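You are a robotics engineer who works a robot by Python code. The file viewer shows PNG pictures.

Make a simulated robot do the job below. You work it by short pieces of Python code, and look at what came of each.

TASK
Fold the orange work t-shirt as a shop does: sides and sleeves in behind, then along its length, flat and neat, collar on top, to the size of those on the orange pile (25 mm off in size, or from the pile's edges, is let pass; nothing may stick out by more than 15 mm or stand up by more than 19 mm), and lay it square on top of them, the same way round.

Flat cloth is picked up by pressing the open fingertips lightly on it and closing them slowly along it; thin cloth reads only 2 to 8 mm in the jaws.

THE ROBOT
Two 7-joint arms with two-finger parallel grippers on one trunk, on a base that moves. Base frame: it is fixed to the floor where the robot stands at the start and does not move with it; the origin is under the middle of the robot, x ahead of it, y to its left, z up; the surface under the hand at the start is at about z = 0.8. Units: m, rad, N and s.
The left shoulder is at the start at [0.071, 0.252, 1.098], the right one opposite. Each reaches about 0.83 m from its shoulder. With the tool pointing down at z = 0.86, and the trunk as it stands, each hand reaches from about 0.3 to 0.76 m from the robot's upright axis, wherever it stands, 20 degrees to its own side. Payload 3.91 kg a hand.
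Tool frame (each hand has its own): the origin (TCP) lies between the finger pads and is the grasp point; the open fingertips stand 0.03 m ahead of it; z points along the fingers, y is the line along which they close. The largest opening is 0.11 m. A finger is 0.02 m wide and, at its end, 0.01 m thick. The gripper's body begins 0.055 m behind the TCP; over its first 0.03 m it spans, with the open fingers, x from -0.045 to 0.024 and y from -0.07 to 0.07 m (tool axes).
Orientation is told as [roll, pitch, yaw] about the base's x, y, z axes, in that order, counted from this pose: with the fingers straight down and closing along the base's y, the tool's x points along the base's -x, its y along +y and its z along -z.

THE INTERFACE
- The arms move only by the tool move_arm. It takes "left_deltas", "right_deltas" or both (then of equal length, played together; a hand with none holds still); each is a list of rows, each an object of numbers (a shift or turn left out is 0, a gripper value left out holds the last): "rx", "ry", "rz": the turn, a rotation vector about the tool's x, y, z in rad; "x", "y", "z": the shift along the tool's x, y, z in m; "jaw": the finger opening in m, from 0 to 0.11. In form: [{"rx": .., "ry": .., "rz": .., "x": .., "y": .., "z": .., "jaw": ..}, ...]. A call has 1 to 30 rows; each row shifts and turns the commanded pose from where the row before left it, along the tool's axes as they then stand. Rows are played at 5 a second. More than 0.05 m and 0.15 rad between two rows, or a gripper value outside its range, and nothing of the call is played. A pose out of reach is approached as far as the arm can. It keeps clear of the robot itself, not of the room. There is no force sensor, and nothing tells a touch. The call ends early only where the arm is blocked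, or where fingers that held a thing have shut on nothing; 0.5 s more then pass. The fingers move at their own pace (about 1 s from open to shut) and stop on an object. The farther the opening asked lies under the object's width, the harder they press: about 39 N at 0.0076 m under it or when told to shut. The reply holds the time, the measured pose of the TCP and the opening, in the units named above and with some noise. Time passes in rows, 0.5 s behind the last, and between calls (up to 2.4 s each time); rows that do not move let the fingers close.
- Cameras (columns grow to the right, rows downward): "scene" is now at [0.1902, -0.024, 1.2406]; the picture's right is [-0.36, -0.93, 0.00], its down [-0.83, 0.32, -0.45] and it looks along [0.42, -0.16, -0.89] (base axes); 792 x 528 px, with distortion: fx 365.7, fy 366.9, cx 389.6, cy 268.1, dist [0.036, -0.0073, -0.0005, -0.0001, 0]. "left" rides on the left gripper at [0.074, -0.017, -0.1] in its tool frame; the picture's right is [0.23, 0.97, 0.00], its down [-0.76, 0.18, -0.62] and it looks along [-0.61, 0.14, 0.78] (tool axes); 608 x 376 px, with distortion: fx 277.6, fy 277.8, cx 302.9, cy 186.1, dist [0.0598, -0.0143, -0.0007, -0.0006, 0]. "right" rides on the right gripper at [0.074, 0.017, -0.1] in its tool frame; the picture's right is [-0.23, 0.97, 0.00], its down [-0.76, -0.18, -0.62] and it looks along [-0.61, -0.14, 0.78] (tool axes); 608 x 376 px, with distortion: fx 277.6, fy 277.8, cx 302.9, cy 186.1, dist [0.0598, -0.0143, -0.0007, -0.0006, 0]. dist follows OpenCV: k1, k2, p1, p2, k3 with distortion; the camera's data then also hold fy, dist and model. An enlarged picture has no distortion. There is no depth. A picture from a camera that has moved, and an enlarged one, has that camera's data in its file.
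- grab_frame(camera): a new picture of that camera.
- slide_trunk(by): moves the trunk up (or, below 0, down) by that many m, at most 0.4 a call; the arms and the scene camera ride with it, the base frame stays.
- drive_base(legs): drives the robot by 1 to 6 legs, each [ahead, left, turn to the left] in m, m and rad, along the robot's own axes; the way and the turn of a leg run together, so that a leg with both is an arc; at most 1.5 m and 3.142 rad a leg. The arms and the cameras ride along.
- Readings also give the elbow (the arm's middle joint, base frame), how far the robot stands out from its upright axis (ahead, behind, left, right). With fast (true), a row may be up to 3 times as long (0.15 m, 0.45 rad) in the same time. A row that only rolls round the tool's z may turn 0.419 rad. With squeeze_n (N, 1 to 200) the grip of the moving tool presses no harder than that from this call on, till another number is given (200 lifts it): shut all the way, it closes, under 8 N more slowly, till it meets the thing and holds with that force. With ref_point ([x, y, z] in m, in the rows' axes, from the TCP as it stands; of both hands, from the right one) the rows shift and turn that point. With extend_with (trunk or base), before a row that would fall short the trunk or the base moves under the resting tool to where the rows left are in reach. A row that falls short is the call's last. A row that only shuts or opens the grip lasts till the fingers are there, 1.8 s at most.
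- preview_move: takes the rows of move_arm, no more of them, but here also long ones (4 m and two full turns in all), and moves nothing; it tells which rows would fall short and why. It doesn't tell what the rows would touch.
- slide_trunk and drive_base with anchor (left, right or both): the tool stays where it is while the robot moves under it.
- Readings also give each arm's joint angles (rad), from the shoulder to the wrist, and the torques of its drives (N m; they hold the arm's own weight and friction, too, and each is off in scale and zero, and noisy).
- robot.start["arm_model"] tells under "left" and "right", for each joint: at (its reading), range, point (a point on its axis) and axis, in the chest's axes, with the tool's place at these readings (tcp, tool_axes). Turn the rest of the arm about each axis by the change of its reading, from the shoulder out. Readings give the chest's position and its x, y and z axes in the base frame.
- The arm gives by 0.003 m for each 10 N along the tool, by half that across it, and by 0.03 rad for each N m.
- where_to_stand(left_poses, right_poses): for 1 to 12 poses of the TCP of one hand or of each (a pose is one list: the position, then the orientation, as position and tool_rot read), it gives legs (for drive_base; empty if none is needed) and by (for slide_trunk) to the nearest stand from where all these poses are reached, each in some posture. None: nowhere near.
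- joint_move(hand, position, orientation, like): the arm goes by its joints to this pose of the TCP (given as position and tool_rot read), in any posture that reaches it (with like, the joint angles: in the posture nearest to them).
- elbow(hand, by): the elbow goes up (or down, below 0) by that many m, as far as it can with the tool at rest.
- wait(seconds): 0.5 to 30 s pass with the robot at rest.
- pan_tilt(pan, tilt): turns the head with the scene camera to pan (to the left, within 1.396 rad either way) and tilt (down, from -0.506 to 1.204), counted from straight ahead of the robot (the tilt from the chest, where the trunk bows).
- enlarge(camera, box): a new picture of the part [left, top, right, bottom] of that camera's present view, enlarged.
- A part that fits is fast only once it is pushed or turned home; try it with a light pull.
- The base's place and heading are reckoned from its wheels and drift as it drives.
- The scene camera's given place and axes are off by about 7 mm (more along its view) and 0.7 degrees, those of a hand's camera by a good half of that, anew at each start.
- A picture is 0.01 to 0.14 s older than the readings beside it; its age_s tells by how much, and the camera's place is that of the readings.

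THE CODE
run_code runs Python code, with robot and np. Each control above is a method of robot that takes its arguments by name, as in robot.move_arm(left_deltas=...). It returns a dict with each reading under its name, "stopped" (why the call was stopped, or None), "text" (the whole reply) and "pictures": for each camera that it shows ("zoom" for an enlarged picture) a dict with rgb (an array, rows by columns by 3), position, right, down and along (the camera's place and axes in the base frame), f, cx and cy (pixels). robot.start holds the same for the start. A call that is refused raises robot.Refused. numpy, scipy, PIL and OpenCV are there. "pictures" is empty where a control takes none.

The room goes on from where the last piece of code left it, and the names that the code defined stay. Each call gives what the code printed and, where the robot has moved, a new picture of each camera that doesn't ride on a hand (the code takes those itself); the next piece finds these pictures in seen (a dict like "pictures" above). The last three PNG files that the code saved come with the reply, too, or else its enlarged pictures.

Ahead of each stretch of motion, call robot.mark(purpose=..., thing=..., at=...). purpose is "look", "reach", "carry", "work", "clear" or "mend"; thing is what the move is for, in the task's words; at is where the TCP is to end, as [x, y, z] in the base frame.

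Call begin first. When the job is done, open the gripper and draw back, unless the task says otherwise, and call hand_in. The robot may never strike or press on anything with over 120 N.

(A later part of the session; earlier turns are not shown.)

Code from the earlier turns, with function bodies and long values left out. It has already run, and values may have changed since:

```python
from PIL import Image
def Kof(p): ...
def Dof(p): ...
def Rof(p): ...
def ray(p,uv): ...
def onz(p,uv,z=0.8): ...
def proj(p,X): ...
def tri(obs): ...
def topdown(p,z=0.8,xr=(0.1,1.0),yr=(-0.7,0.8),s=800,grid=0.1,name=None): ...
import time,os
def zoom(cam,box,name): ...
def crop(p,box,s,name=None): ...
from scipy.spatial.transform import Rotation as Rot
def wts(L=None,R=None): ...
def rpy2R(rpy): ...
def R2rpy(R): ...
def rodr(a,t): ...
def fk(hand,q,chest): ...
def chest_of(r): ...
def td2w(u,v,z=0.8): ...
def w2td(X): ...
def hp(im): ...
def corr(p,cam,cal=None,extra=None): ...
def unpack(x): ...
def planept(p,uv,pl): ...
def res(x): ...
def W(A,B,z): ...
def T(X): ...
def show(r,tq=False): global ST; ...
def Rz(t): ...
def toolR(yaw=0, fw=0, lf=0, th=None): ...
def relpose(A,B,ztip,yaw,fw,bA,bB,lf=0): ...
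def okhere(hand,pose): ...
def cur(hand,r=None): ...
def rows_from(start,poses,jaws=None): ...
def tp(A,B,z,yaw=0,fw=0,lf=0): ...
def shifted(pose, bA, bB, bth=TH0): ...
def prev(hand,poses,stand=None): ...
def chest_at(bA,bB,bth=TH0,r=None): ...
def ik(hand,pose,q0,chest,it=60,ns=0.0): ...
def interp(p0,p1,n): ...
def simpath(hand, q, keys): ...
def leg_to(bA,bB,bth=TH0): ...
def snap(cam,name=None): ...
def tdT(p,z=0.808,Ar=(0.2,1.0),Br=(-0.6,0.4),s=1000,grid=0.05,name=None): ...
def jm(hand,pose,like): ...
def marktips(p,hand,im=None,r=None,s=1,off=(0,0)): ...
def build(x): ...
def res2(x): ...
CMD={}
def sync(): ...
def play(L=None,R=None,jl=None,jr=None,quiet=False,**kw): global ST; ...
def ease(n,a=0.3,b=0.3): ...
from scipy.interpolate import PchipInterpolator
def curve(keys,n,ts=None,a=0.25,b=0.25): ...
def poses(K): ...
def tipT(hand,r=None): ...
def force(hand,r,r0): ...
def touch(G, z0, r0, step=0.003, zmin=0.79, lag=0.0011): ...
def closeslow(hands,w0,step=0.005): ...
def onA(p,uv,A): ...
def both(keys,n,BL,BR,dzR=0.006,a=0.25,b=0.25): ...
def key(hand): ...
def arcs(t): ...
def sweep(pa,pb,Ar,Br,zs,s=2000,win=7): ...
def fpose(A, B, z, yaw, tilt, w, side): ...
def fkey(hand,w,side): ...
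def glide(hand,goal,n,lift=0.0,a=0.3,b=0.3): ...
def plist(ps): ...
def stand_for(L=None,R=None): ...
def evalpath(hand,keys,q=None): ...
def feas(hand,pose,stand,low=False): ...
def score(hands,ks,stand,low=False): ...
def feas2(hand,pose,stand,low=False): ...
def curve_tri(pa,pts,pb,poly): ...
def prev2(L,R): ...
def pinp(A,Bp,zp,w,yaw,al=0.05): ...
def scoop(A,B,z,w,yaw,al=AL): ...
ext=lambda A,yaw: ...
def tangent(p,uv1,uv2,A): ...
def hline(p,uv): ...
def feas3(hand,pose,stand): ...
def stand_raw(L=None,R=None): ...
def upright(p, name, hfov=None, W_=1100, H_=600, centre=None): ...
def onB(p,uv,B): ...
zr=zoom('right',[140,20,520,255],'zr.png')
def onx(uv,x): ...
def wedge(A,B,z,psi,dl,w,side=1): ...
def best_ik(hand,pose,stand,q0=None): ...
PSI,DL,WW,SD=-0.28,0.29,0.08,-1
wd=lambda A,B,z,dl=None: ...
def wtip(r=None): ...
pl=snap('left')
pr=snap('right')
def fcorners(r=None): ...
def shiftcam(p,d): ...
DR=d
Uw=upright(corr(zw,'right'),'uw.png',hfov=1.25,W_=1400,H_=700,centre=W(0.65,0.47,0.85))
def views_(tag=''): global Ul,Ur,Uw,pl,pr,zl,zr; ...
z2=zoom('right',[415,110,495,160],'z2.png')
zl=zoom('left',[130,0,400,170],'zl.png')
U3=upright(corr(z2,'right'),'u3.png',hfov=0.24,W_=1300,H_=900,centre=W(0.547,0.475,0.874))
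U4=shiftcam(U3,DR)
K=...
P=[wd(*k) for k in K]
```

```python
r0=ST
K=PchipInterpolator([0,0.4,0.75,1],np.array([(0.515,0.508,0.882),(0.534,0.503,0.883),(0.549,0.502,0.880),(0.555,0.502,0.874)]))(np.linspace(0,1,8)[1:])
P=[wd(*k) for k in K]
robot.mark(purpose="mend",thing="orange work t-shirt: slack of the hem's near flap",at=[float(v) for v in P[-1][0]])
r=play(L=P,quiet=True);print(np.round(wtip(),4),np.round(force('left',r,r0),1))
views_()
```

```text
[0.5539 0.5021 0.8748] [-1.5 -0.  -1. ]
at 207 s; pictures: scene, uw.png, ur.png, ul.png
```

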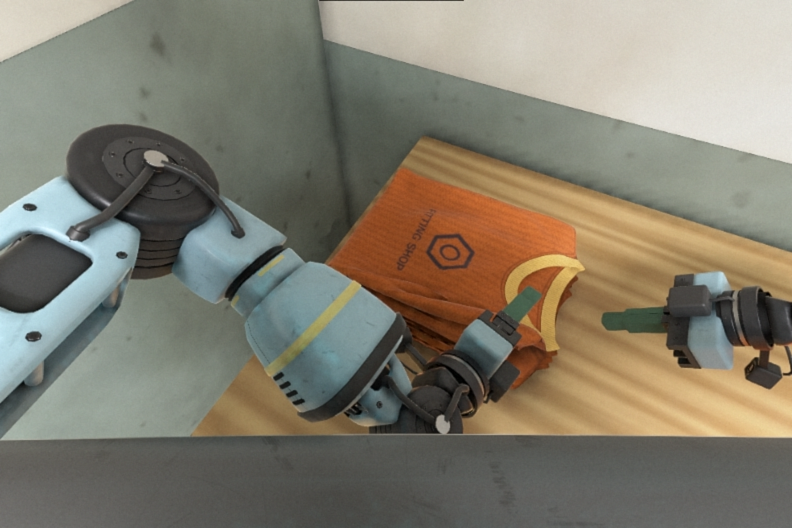

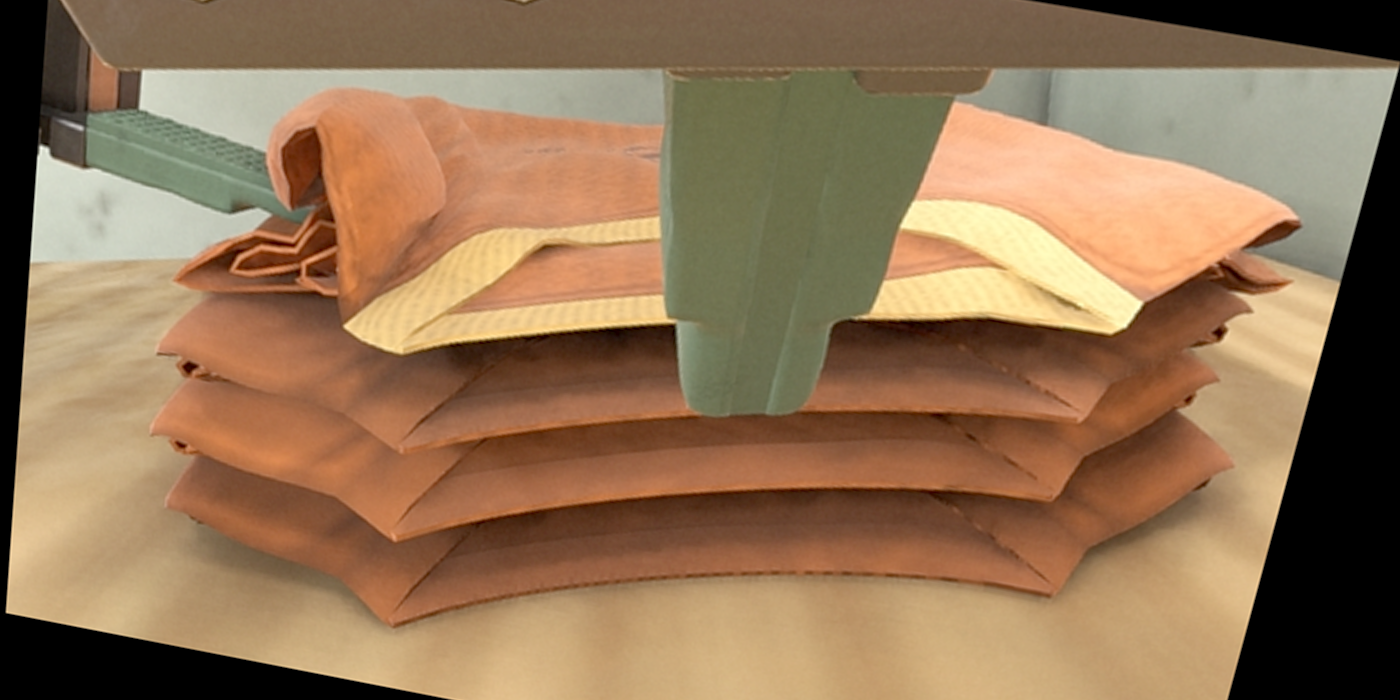

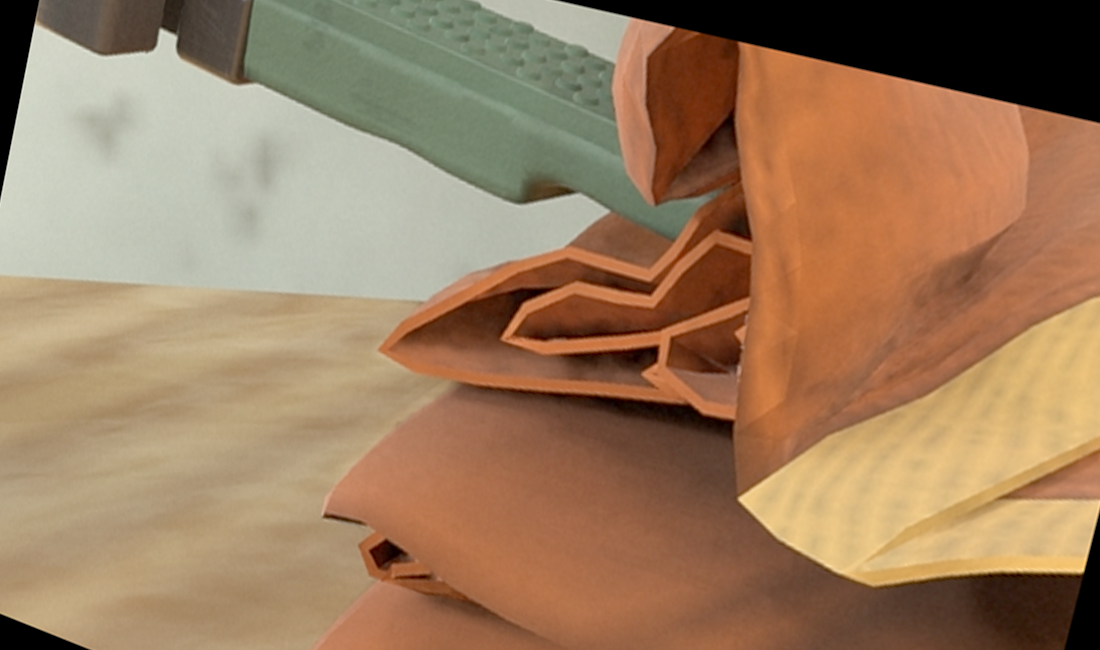

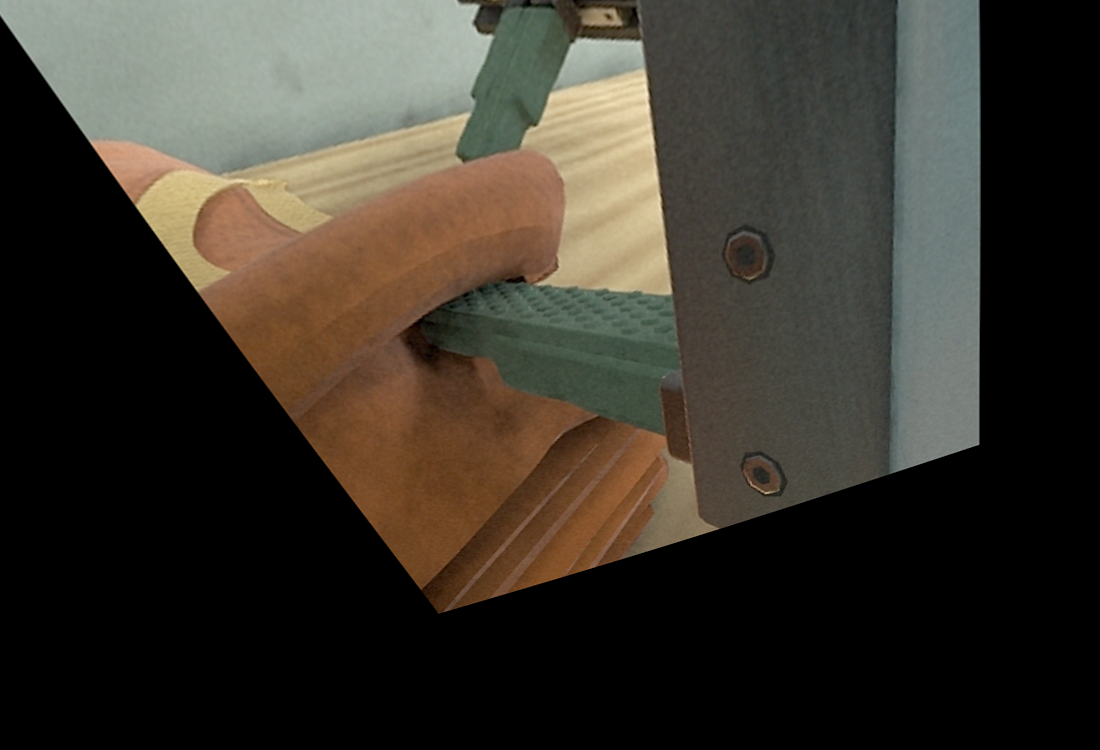

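```python
r0=ST
P=[wd(0.556,0.502,0.873,0.25),wd(0.557,0.502,0.872,0.21),wd(0.558,0.502,0.871,0.18)]
robot.mark(purpose="mend",thing="orange work t-shirt: slack of the hem's near flap",at=[float(v) for v in wd(0.558,0.502,0.868,0.18)[0]])
print(prev('left',P)[:200])
r=play(L=P,quiet=True);print(np.round(wtip(),4),np.round(force('left',r,r0),1))
z=0.871
while z>0.864:
    F=force('left',r,r0)
    if wtip()[2]-z>0.0018 or F[2]>7:break
    z-=0.003
    r=play(L=[wd(0.558,0.502,z,0.18)],quiet=True);print(z,np.round(wtip(),4),np.round(force('left',r,r0),1))
views_()
```

```text
every row is in reach
[0.557  0.5022 0.8714] [1.  0.4 1. ]
0.868 [0.5576 0.5027 0.8694] [-1.6  0.9  4.5]
0.865 [0.5577 0.5024 0.8683] [-2.4  3.4  8.8]
at 209 s; pictures: scene, uw.png, ur.png, ul.png
```

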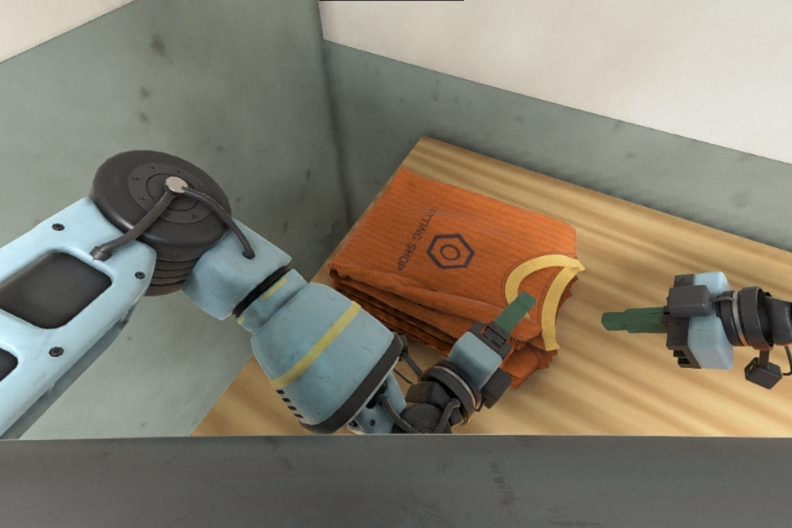

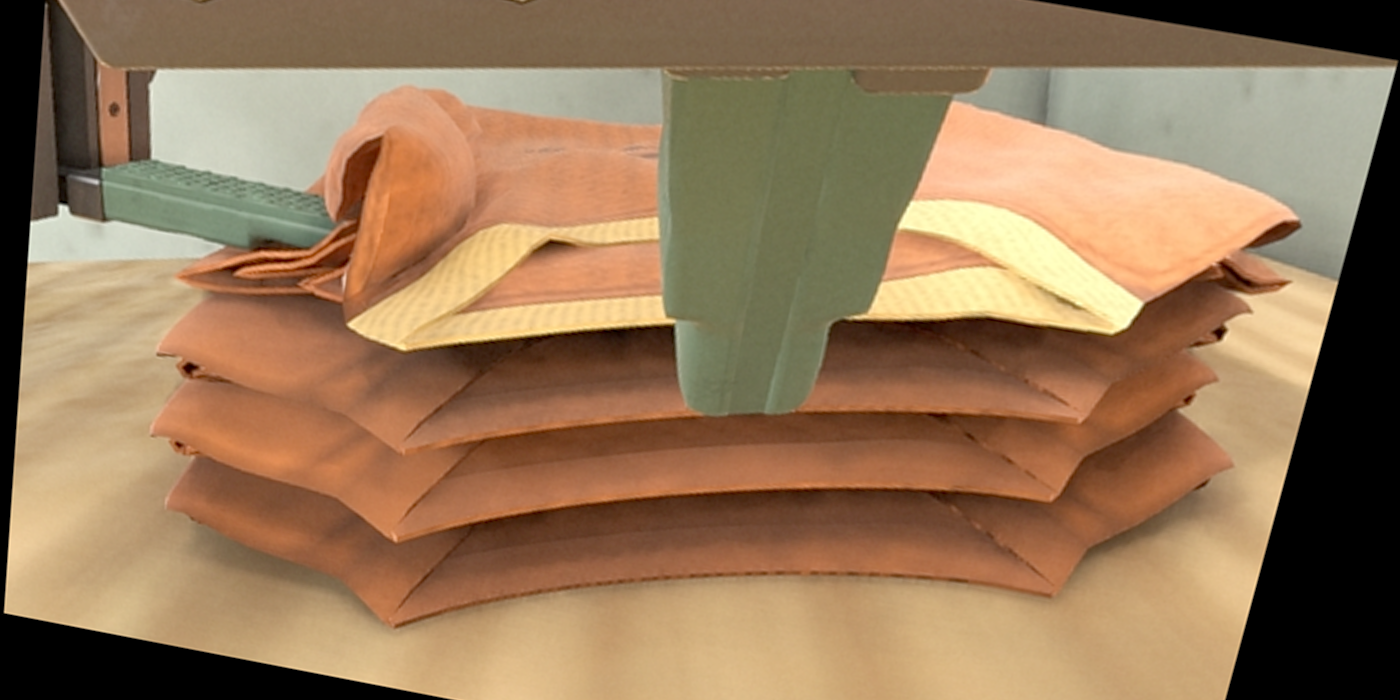

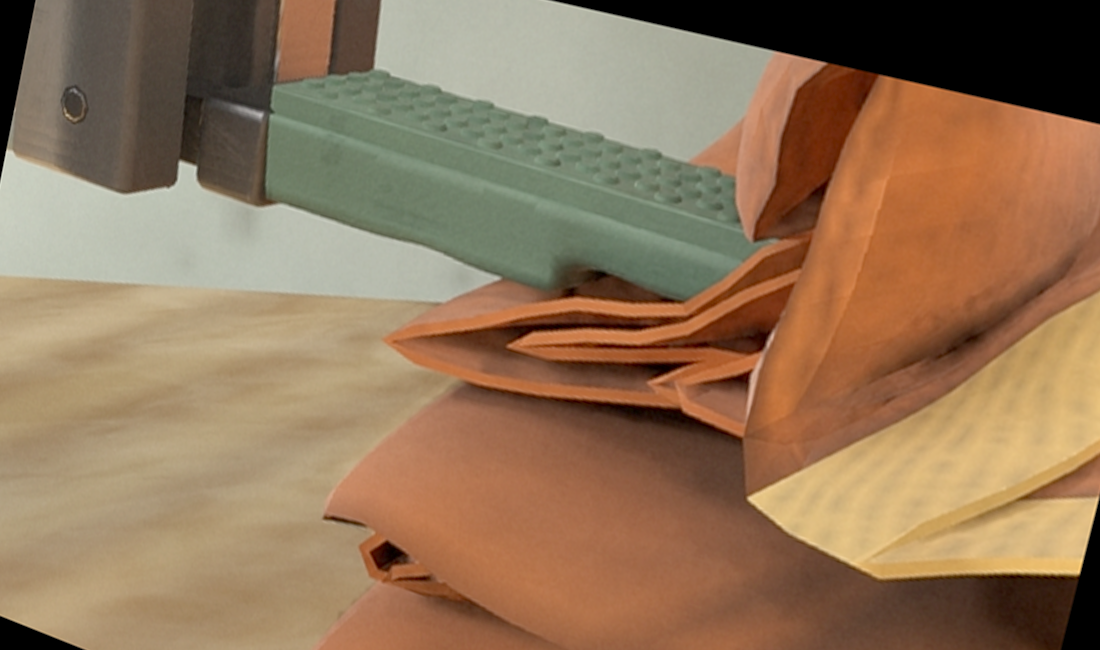

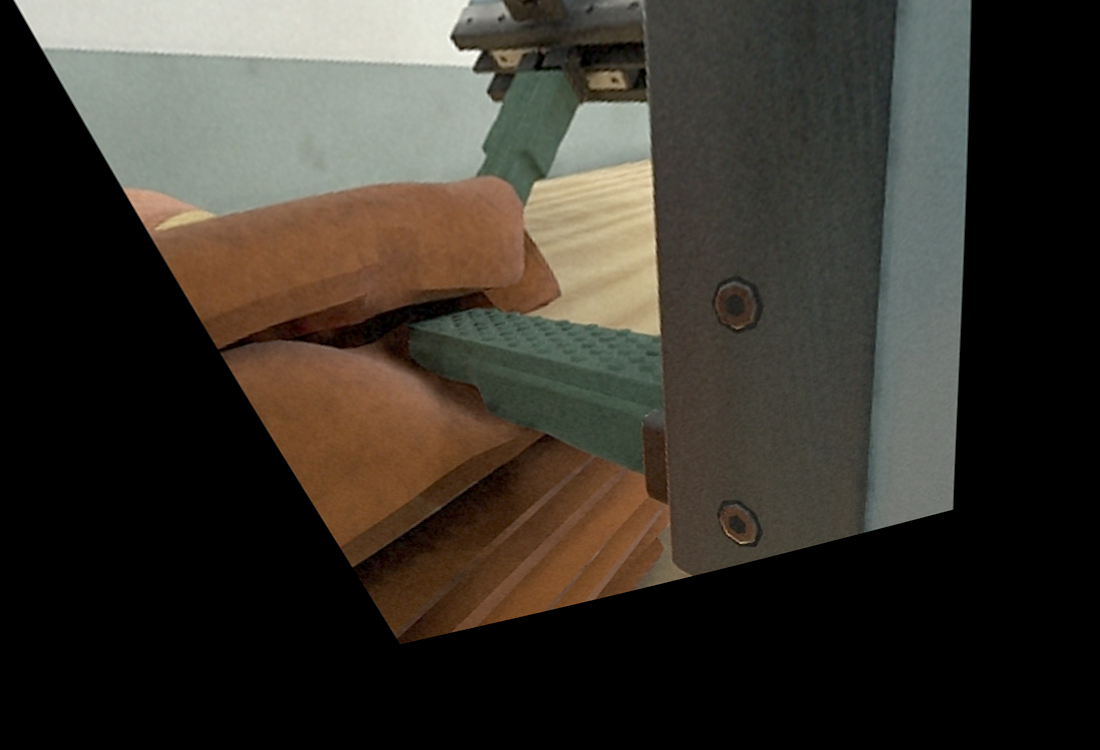

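```python
zs=zoom('scene',[330,200,600,400],'zs.png')
zr2=zoom('right',[370,120,500,200],'zr.png')
U5=upright(corr(zr2,'right'),'u5.png',hfov=0.4,W_=1100,H_=800,centre=W(0.57,0.48,0.885))
U6=shiftcam(U5,DR);print(np.round(proj(U6,fcorners())))
zl=zoom('left',[130,0,400,170],'zl.png')
Uz=upright(corr(zl,'left'),'uz.png',hfov=0.9,W_=1100,H_=1000,centre=W(0.56,0.50,0.885));print(np.round(proj(Uz,fcorners())))
Image.fromarray(zs['rgb']).save('zs.png');Image.fromarray(U5['rgb']).save('u5.png')
```

```text
[[508. 439.]
 [605. 412.]
 [494. 534.]
 [591. 502.]]
[[612. 545.]
 [469. 570.]
 [617. 622.]
 [477. 652.]]
at 209 s; pictures: uz.png, zs.png, u5.png
```

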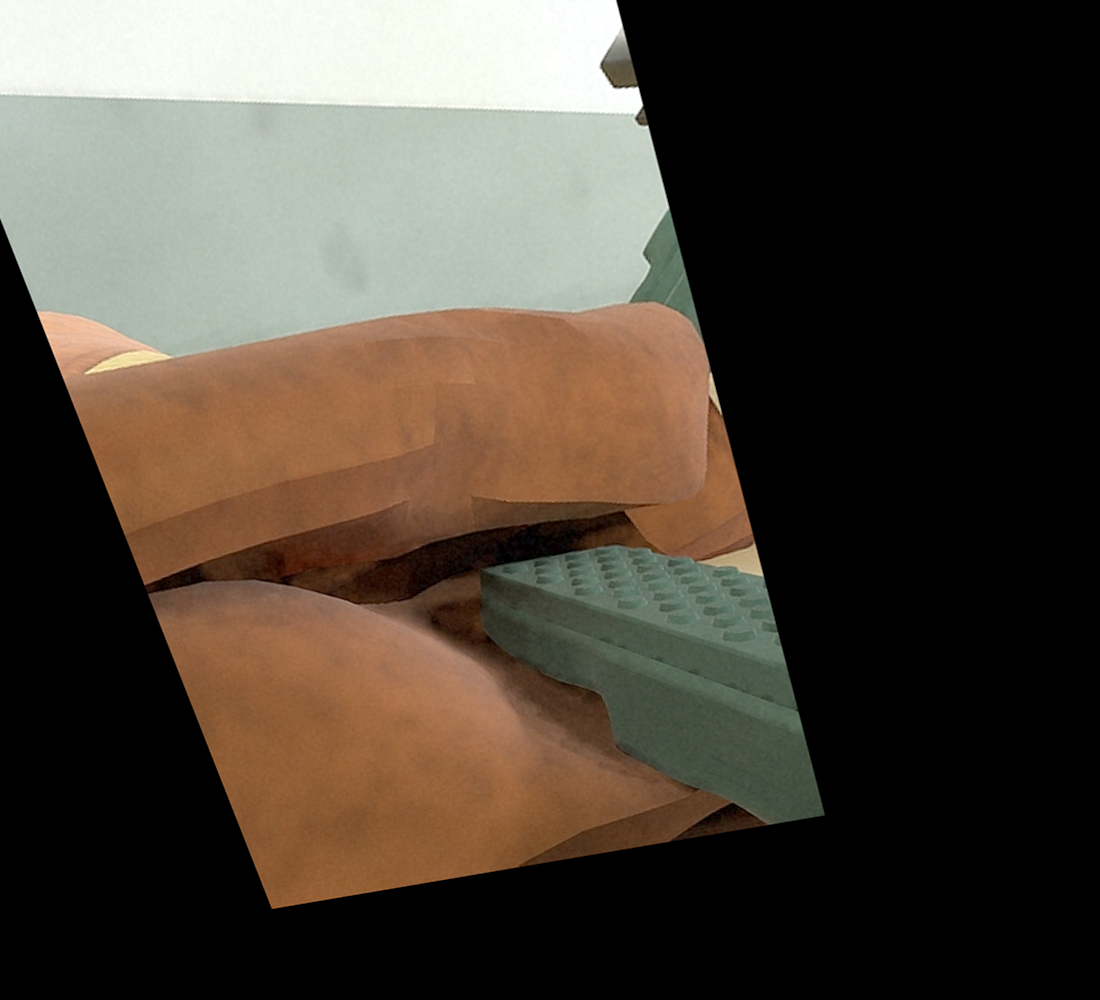

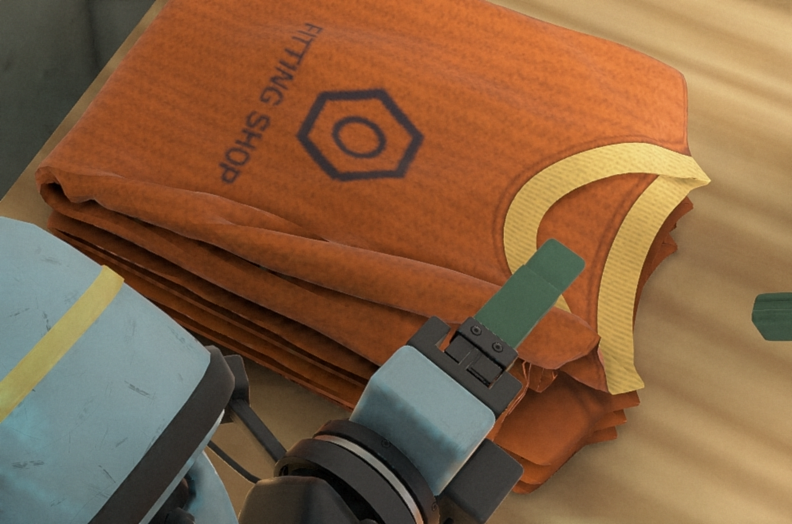

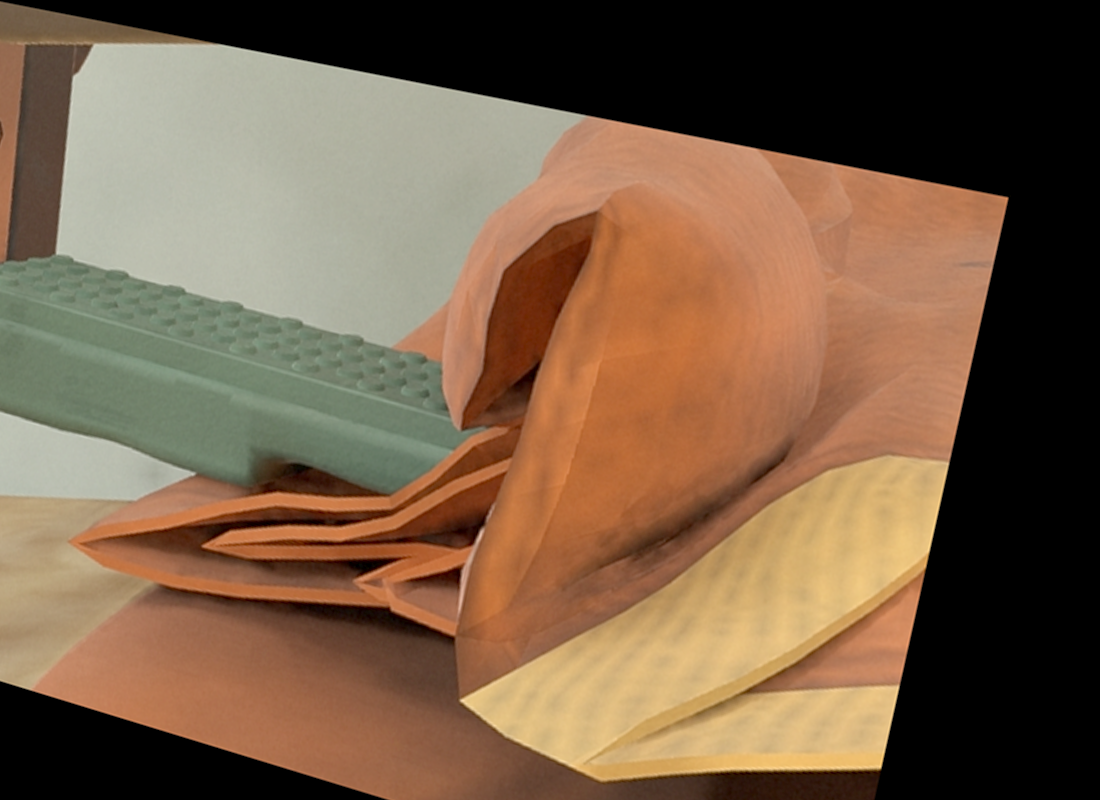

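```python
def wp(k): return wedge(k[0],k[1],k[2],k[3],k[4],k[5],SD)
KK=np.array([(0.558,0.502,0.866,-0.28,0.18,0.08),(0.558,0.502,0.874,-0.24,0.28,0.076),(0.560,0.502,0.874,0.0,0.72,0.05),(0.561,0.502,0.875,0.02,0.75,0.03),(0.561,0.502,0.877,0.02,0.75,0.012)])
K=PchipInterpolator([0,1.5,7,10,13],KK)(np.arange(1,14))
P=[wp(k) for k in K];js=[float(k[5]) for k in K]
after=[wp(k) for k in curve([KK[-1],(0.545,0.5,0.895,0.0,0.5,0.008),(0.522,0.5,0.88,-0.05,0.25,0.008)],8)]
print(prev('left',P+after)[:300])
print(max(np.linalg.norm(Rot.from_matrix(a[1].T@b[1]).as_rotvec()) for a,b in zip([CMD['left']]+P[:-1],P)))
for p in (P[6],P[-1],after[-1]): print(np.round(T(p[0]+p[1]@np.array([0.074,-0.017,-0.1])),3),np.round(T(p[0]+p[1]@np.array([0.0,-0.07,-0.055])),3))
```

```text
every row is in reach
0.11480358050557328
[0.474 0.576 0.973] [0.473 0.502 0.904]
[0.464 0.574 0.965] [0.462 0.5   0.895]
[0.399 0.58  0.909] [0.426 0.505 0.847]
at 209 s; pictures: scene
```

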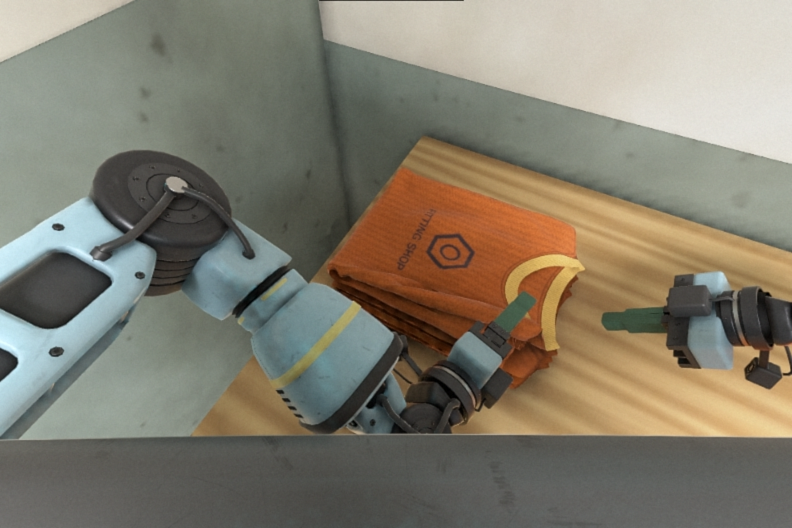

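```python
robot.mark(purpose="mend",thing="orange work t-shirt: near shoulder",at=[float(v) for v in P[-1][0]])
r=play(L=P,jl=js,squeeze_n=6);WW=0.012
def views_(c=(0.56,0.48,0.885)):
    global pl,pr,zr,zl,Ur,Ul,Uw
    pl=snap('left');pr=snap('right')
    zw=zoom('right',[140,20,520,255],'zr.png')
    zr=zoom('right',[370,95,540,201],'zr.png')
    Uw=upright(corr(zw,'right'),'uw.png',hfov=1.25,W_=1400,H_=700,centre=W(0.65,0.47,0.85))
    Ur=upright(corr(zr,'right'),'ur.png',hfov=0.5,W_=1100,H_=700,centre=W(*c))
    Ul=upright(corr(pl,'left'),'ul.png',hfov=1.5,W_=1100,H_=750,centre=W(0.54,0.50,0.87))
views_()
```

```text
t 211.8 stopped None base [0.197, 0.4565, 0.41] chest [0.22, 0.4673, 1.2128] [0.8695, 0.3773, -0.3188]
  left ABz [0.5493 0.502  0.9096] rot [0.825, 0.002, -1.639] w 0.0352 q [1.714, -0.173, -1.974, 1.857, 0.447, -1.415, 0.26] 
  right ABz [0.6503 0.3652 0.8967] rot [0.0, -0.752, 1.487] w 0.0 q [1.337, 1.51, -1.564, 2.073, 1.906, -0.499, -0.922]
at 212 s; pictures: scene, uw.png, ur.png, ul.png
```

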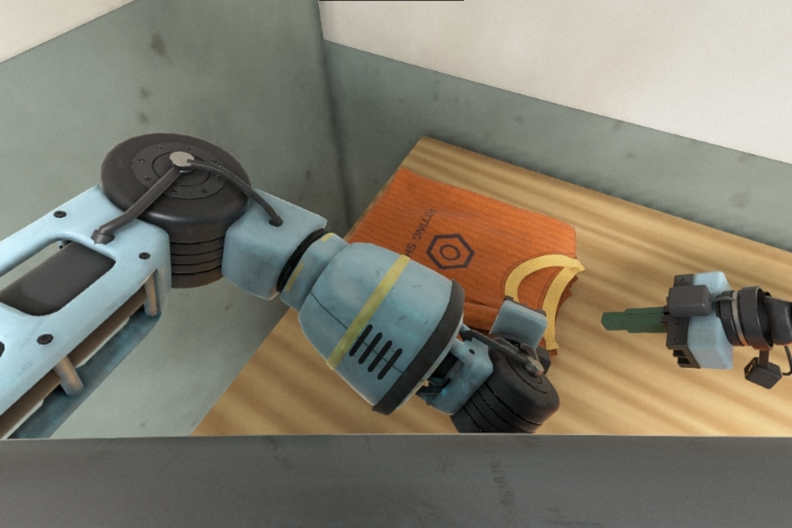

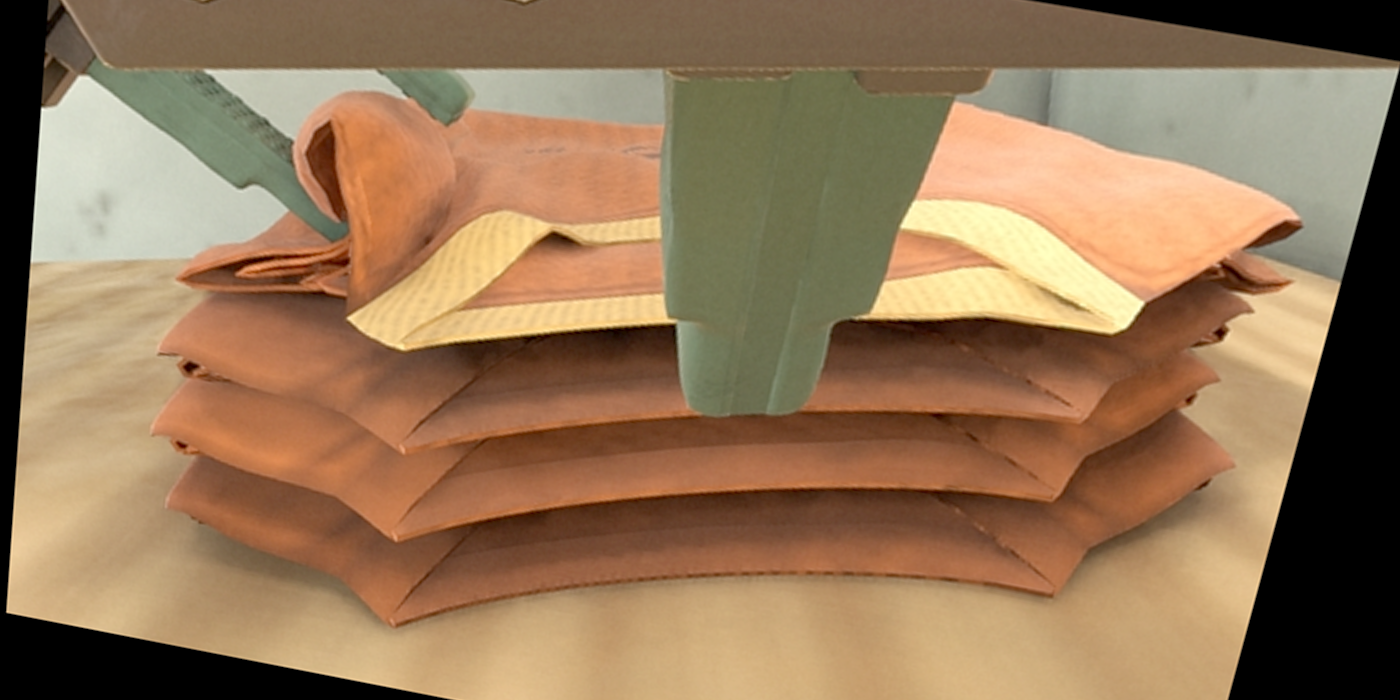

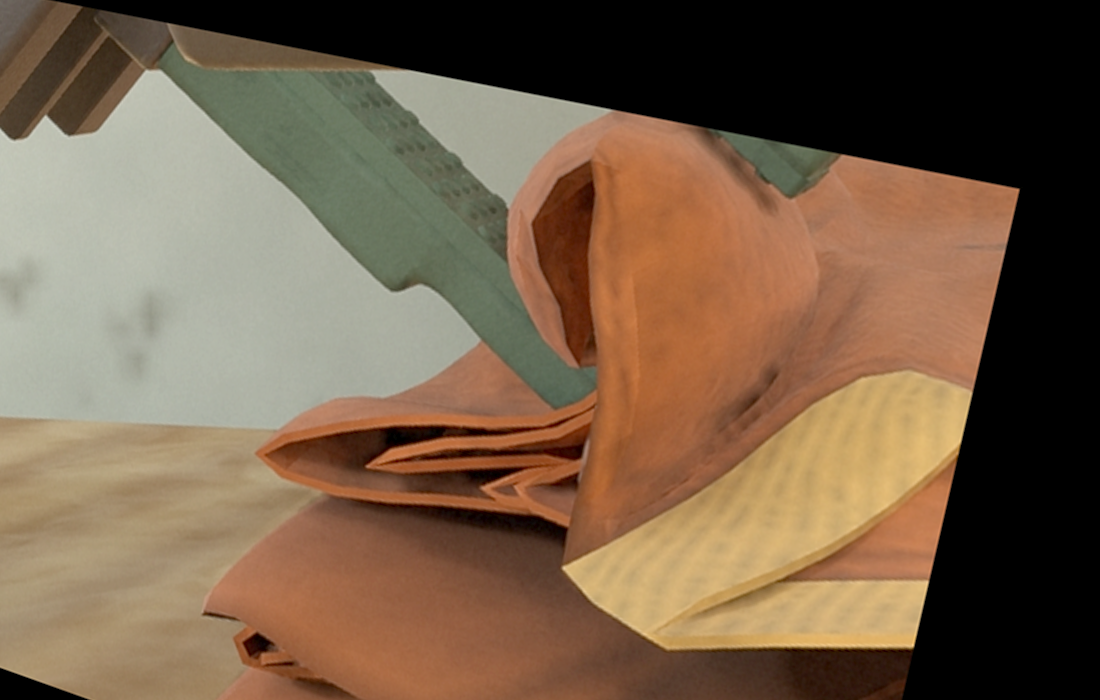

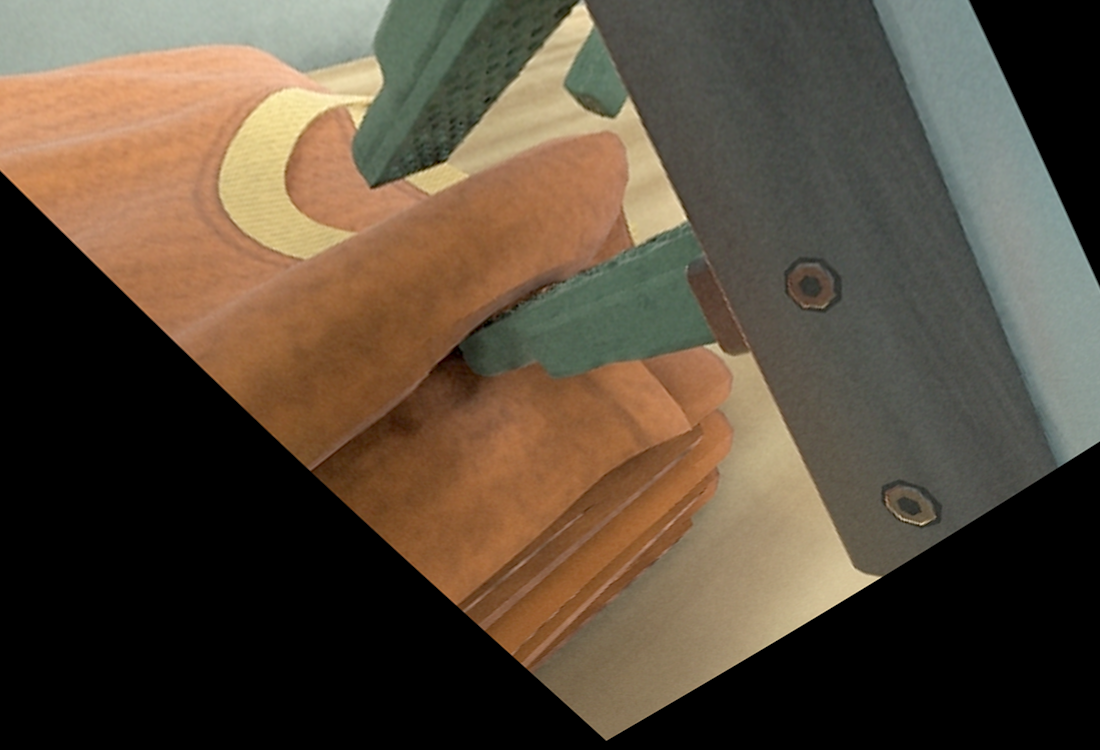

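```python
r=robot.move_arm(left_deltas=[dict(jaw=0.007)],squeeze_n=9);show(r);WW=0.007
views_()
```

```text
t 214.7 stopped None base [0.197, 0.4565, 0.41] chest [0.2201, 0.4673, 1.2128] [0.8695, 0.3773, -0.3188]
  left ABz [0.5497 0.5021 0.9096] rot [0.822, 0.005, -1.639] w 0.0073 q [1.714, -0.173, -1.972, 1.855, 0.452, -1.415, 0.255] 
  right ABz [0.6504 0.3652 0.8968] rot [0.0, -0.752, 1.487] w 0.0 q [1.337, 1.51, -1.564, 2.073, 1.906, -0.499, -0.922]
at 215 s; pictures: scene, uw.png, ur.png, ul.png
```

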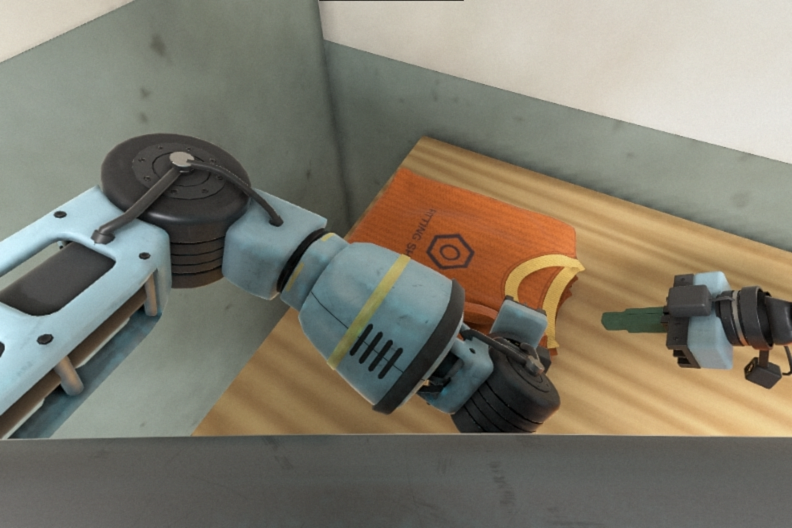

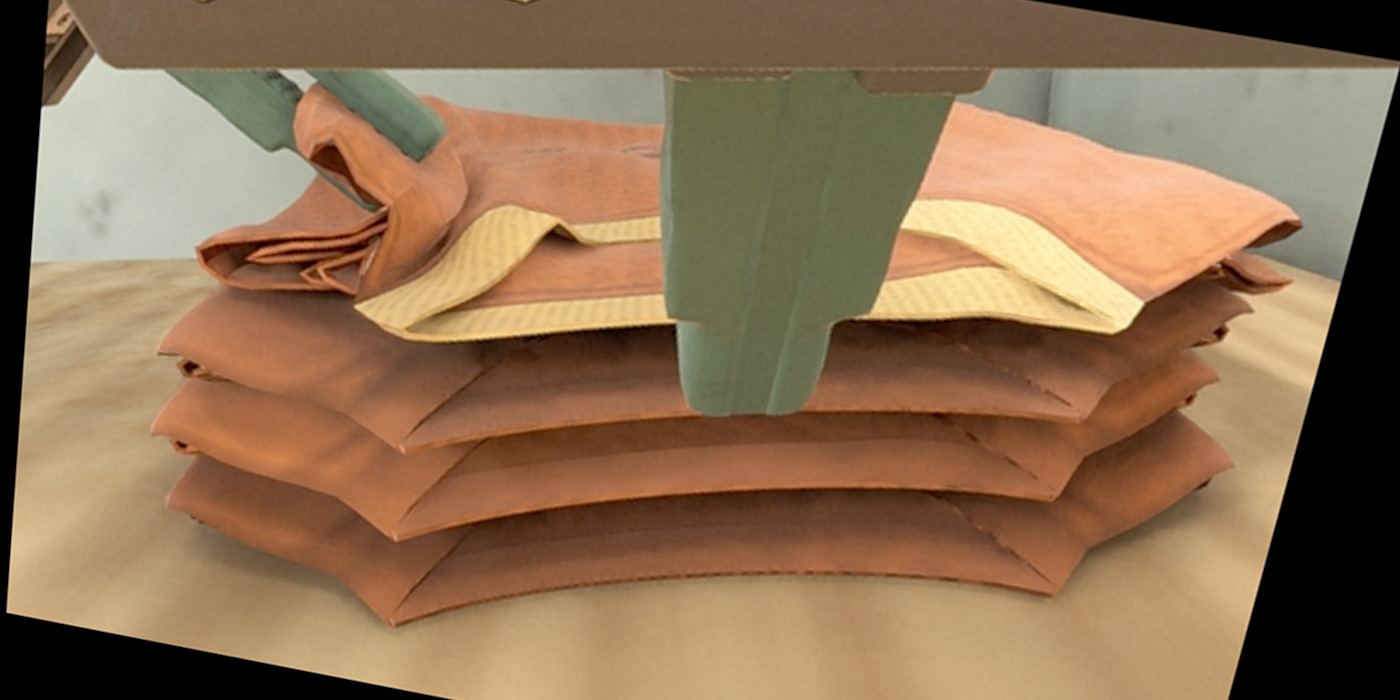

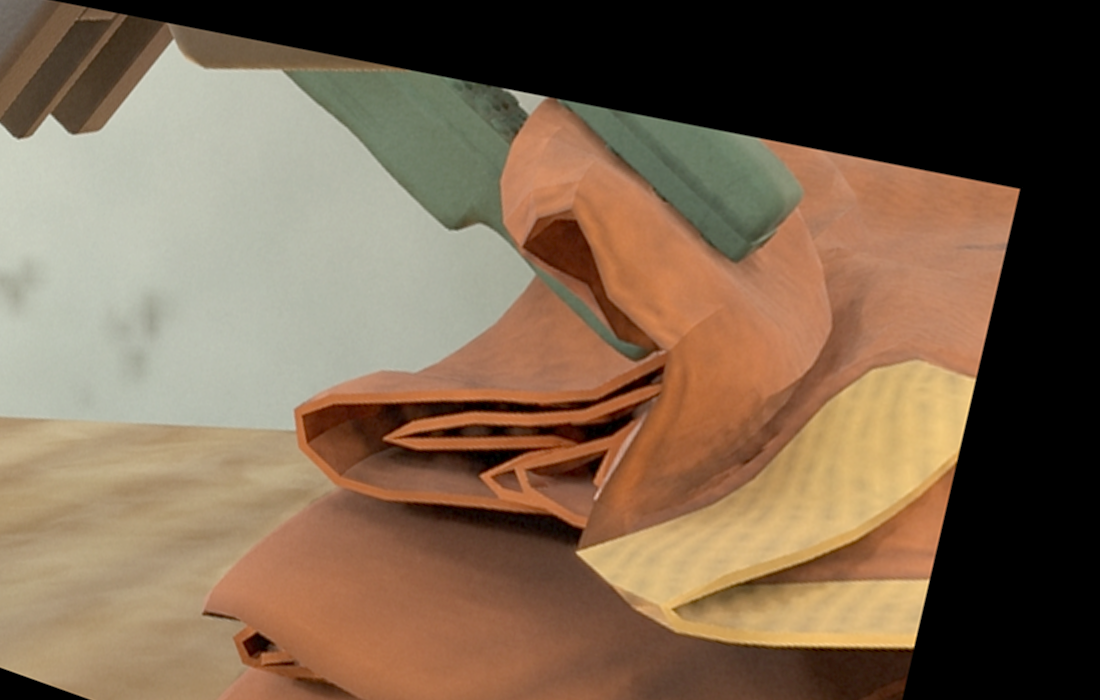

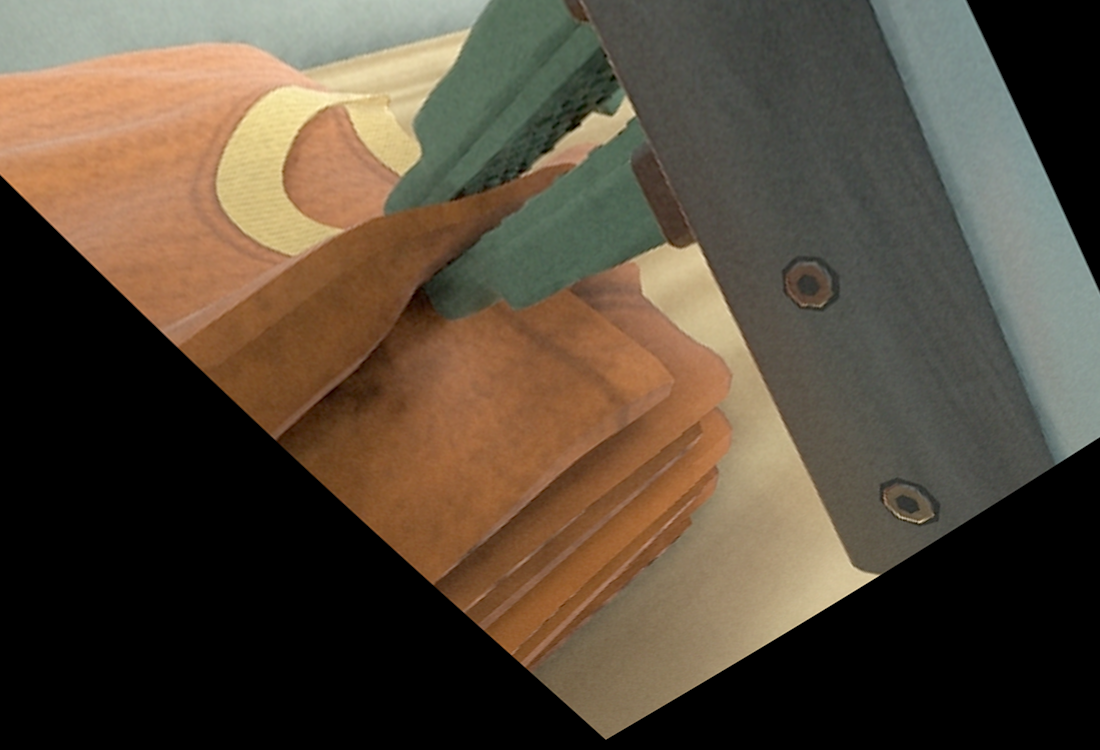

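```python
def wc(k): return wedge(k[0],k[1],k[2],k[3],k[4],-0.02,SD)
k0=list(T(CMD['left'][0]+0.03*CMD['left'][1][:,2]))+[0.02,0.75];print(np.round(k0,4))
KK=np.array([k0,(0.566,0.502,0.903,0.01,0.68),(0.550,0.501,0.908,-0.02,0.5)])
K=PchipInterpolator([0,0.45,1],KK)(ease(6,0.3,0.3))
P=[wc(k) for k in K]
robot.mark(purpose="mend",thing="orange work t-shirt: near shoulder",at=[float(v) for v in P[-1][0]])
r=play(L=P)
views_((0.555,0.48,0.885))
```

```text
[0.5719 0.5022 0.8887 0.02   0.75  ]
t 216.3 stopped None base [0.197, 0.4565, 0.41] chest [0.2206, 0.4675, 1.2113] [0.8684, 0.3769, -0.3222]
  left ABz [0.5231 0.5016 0.9232] rot [1.07, 0.001, -1.676] w 0.0073 q [1.719, -0.192, -2.094, 1.99, 0.161, -1.578, 0.414] 
  right ABz [0.6504 0.3651 0.8968] rot [0.0, -0.752, 1.487] w 0.0 q [1.34, 1.513, -1.562, 2.077, 1.904, -0.501, -0.918]
at 216 s; pictures: scene, uw.png, ur.png, ul.png
```

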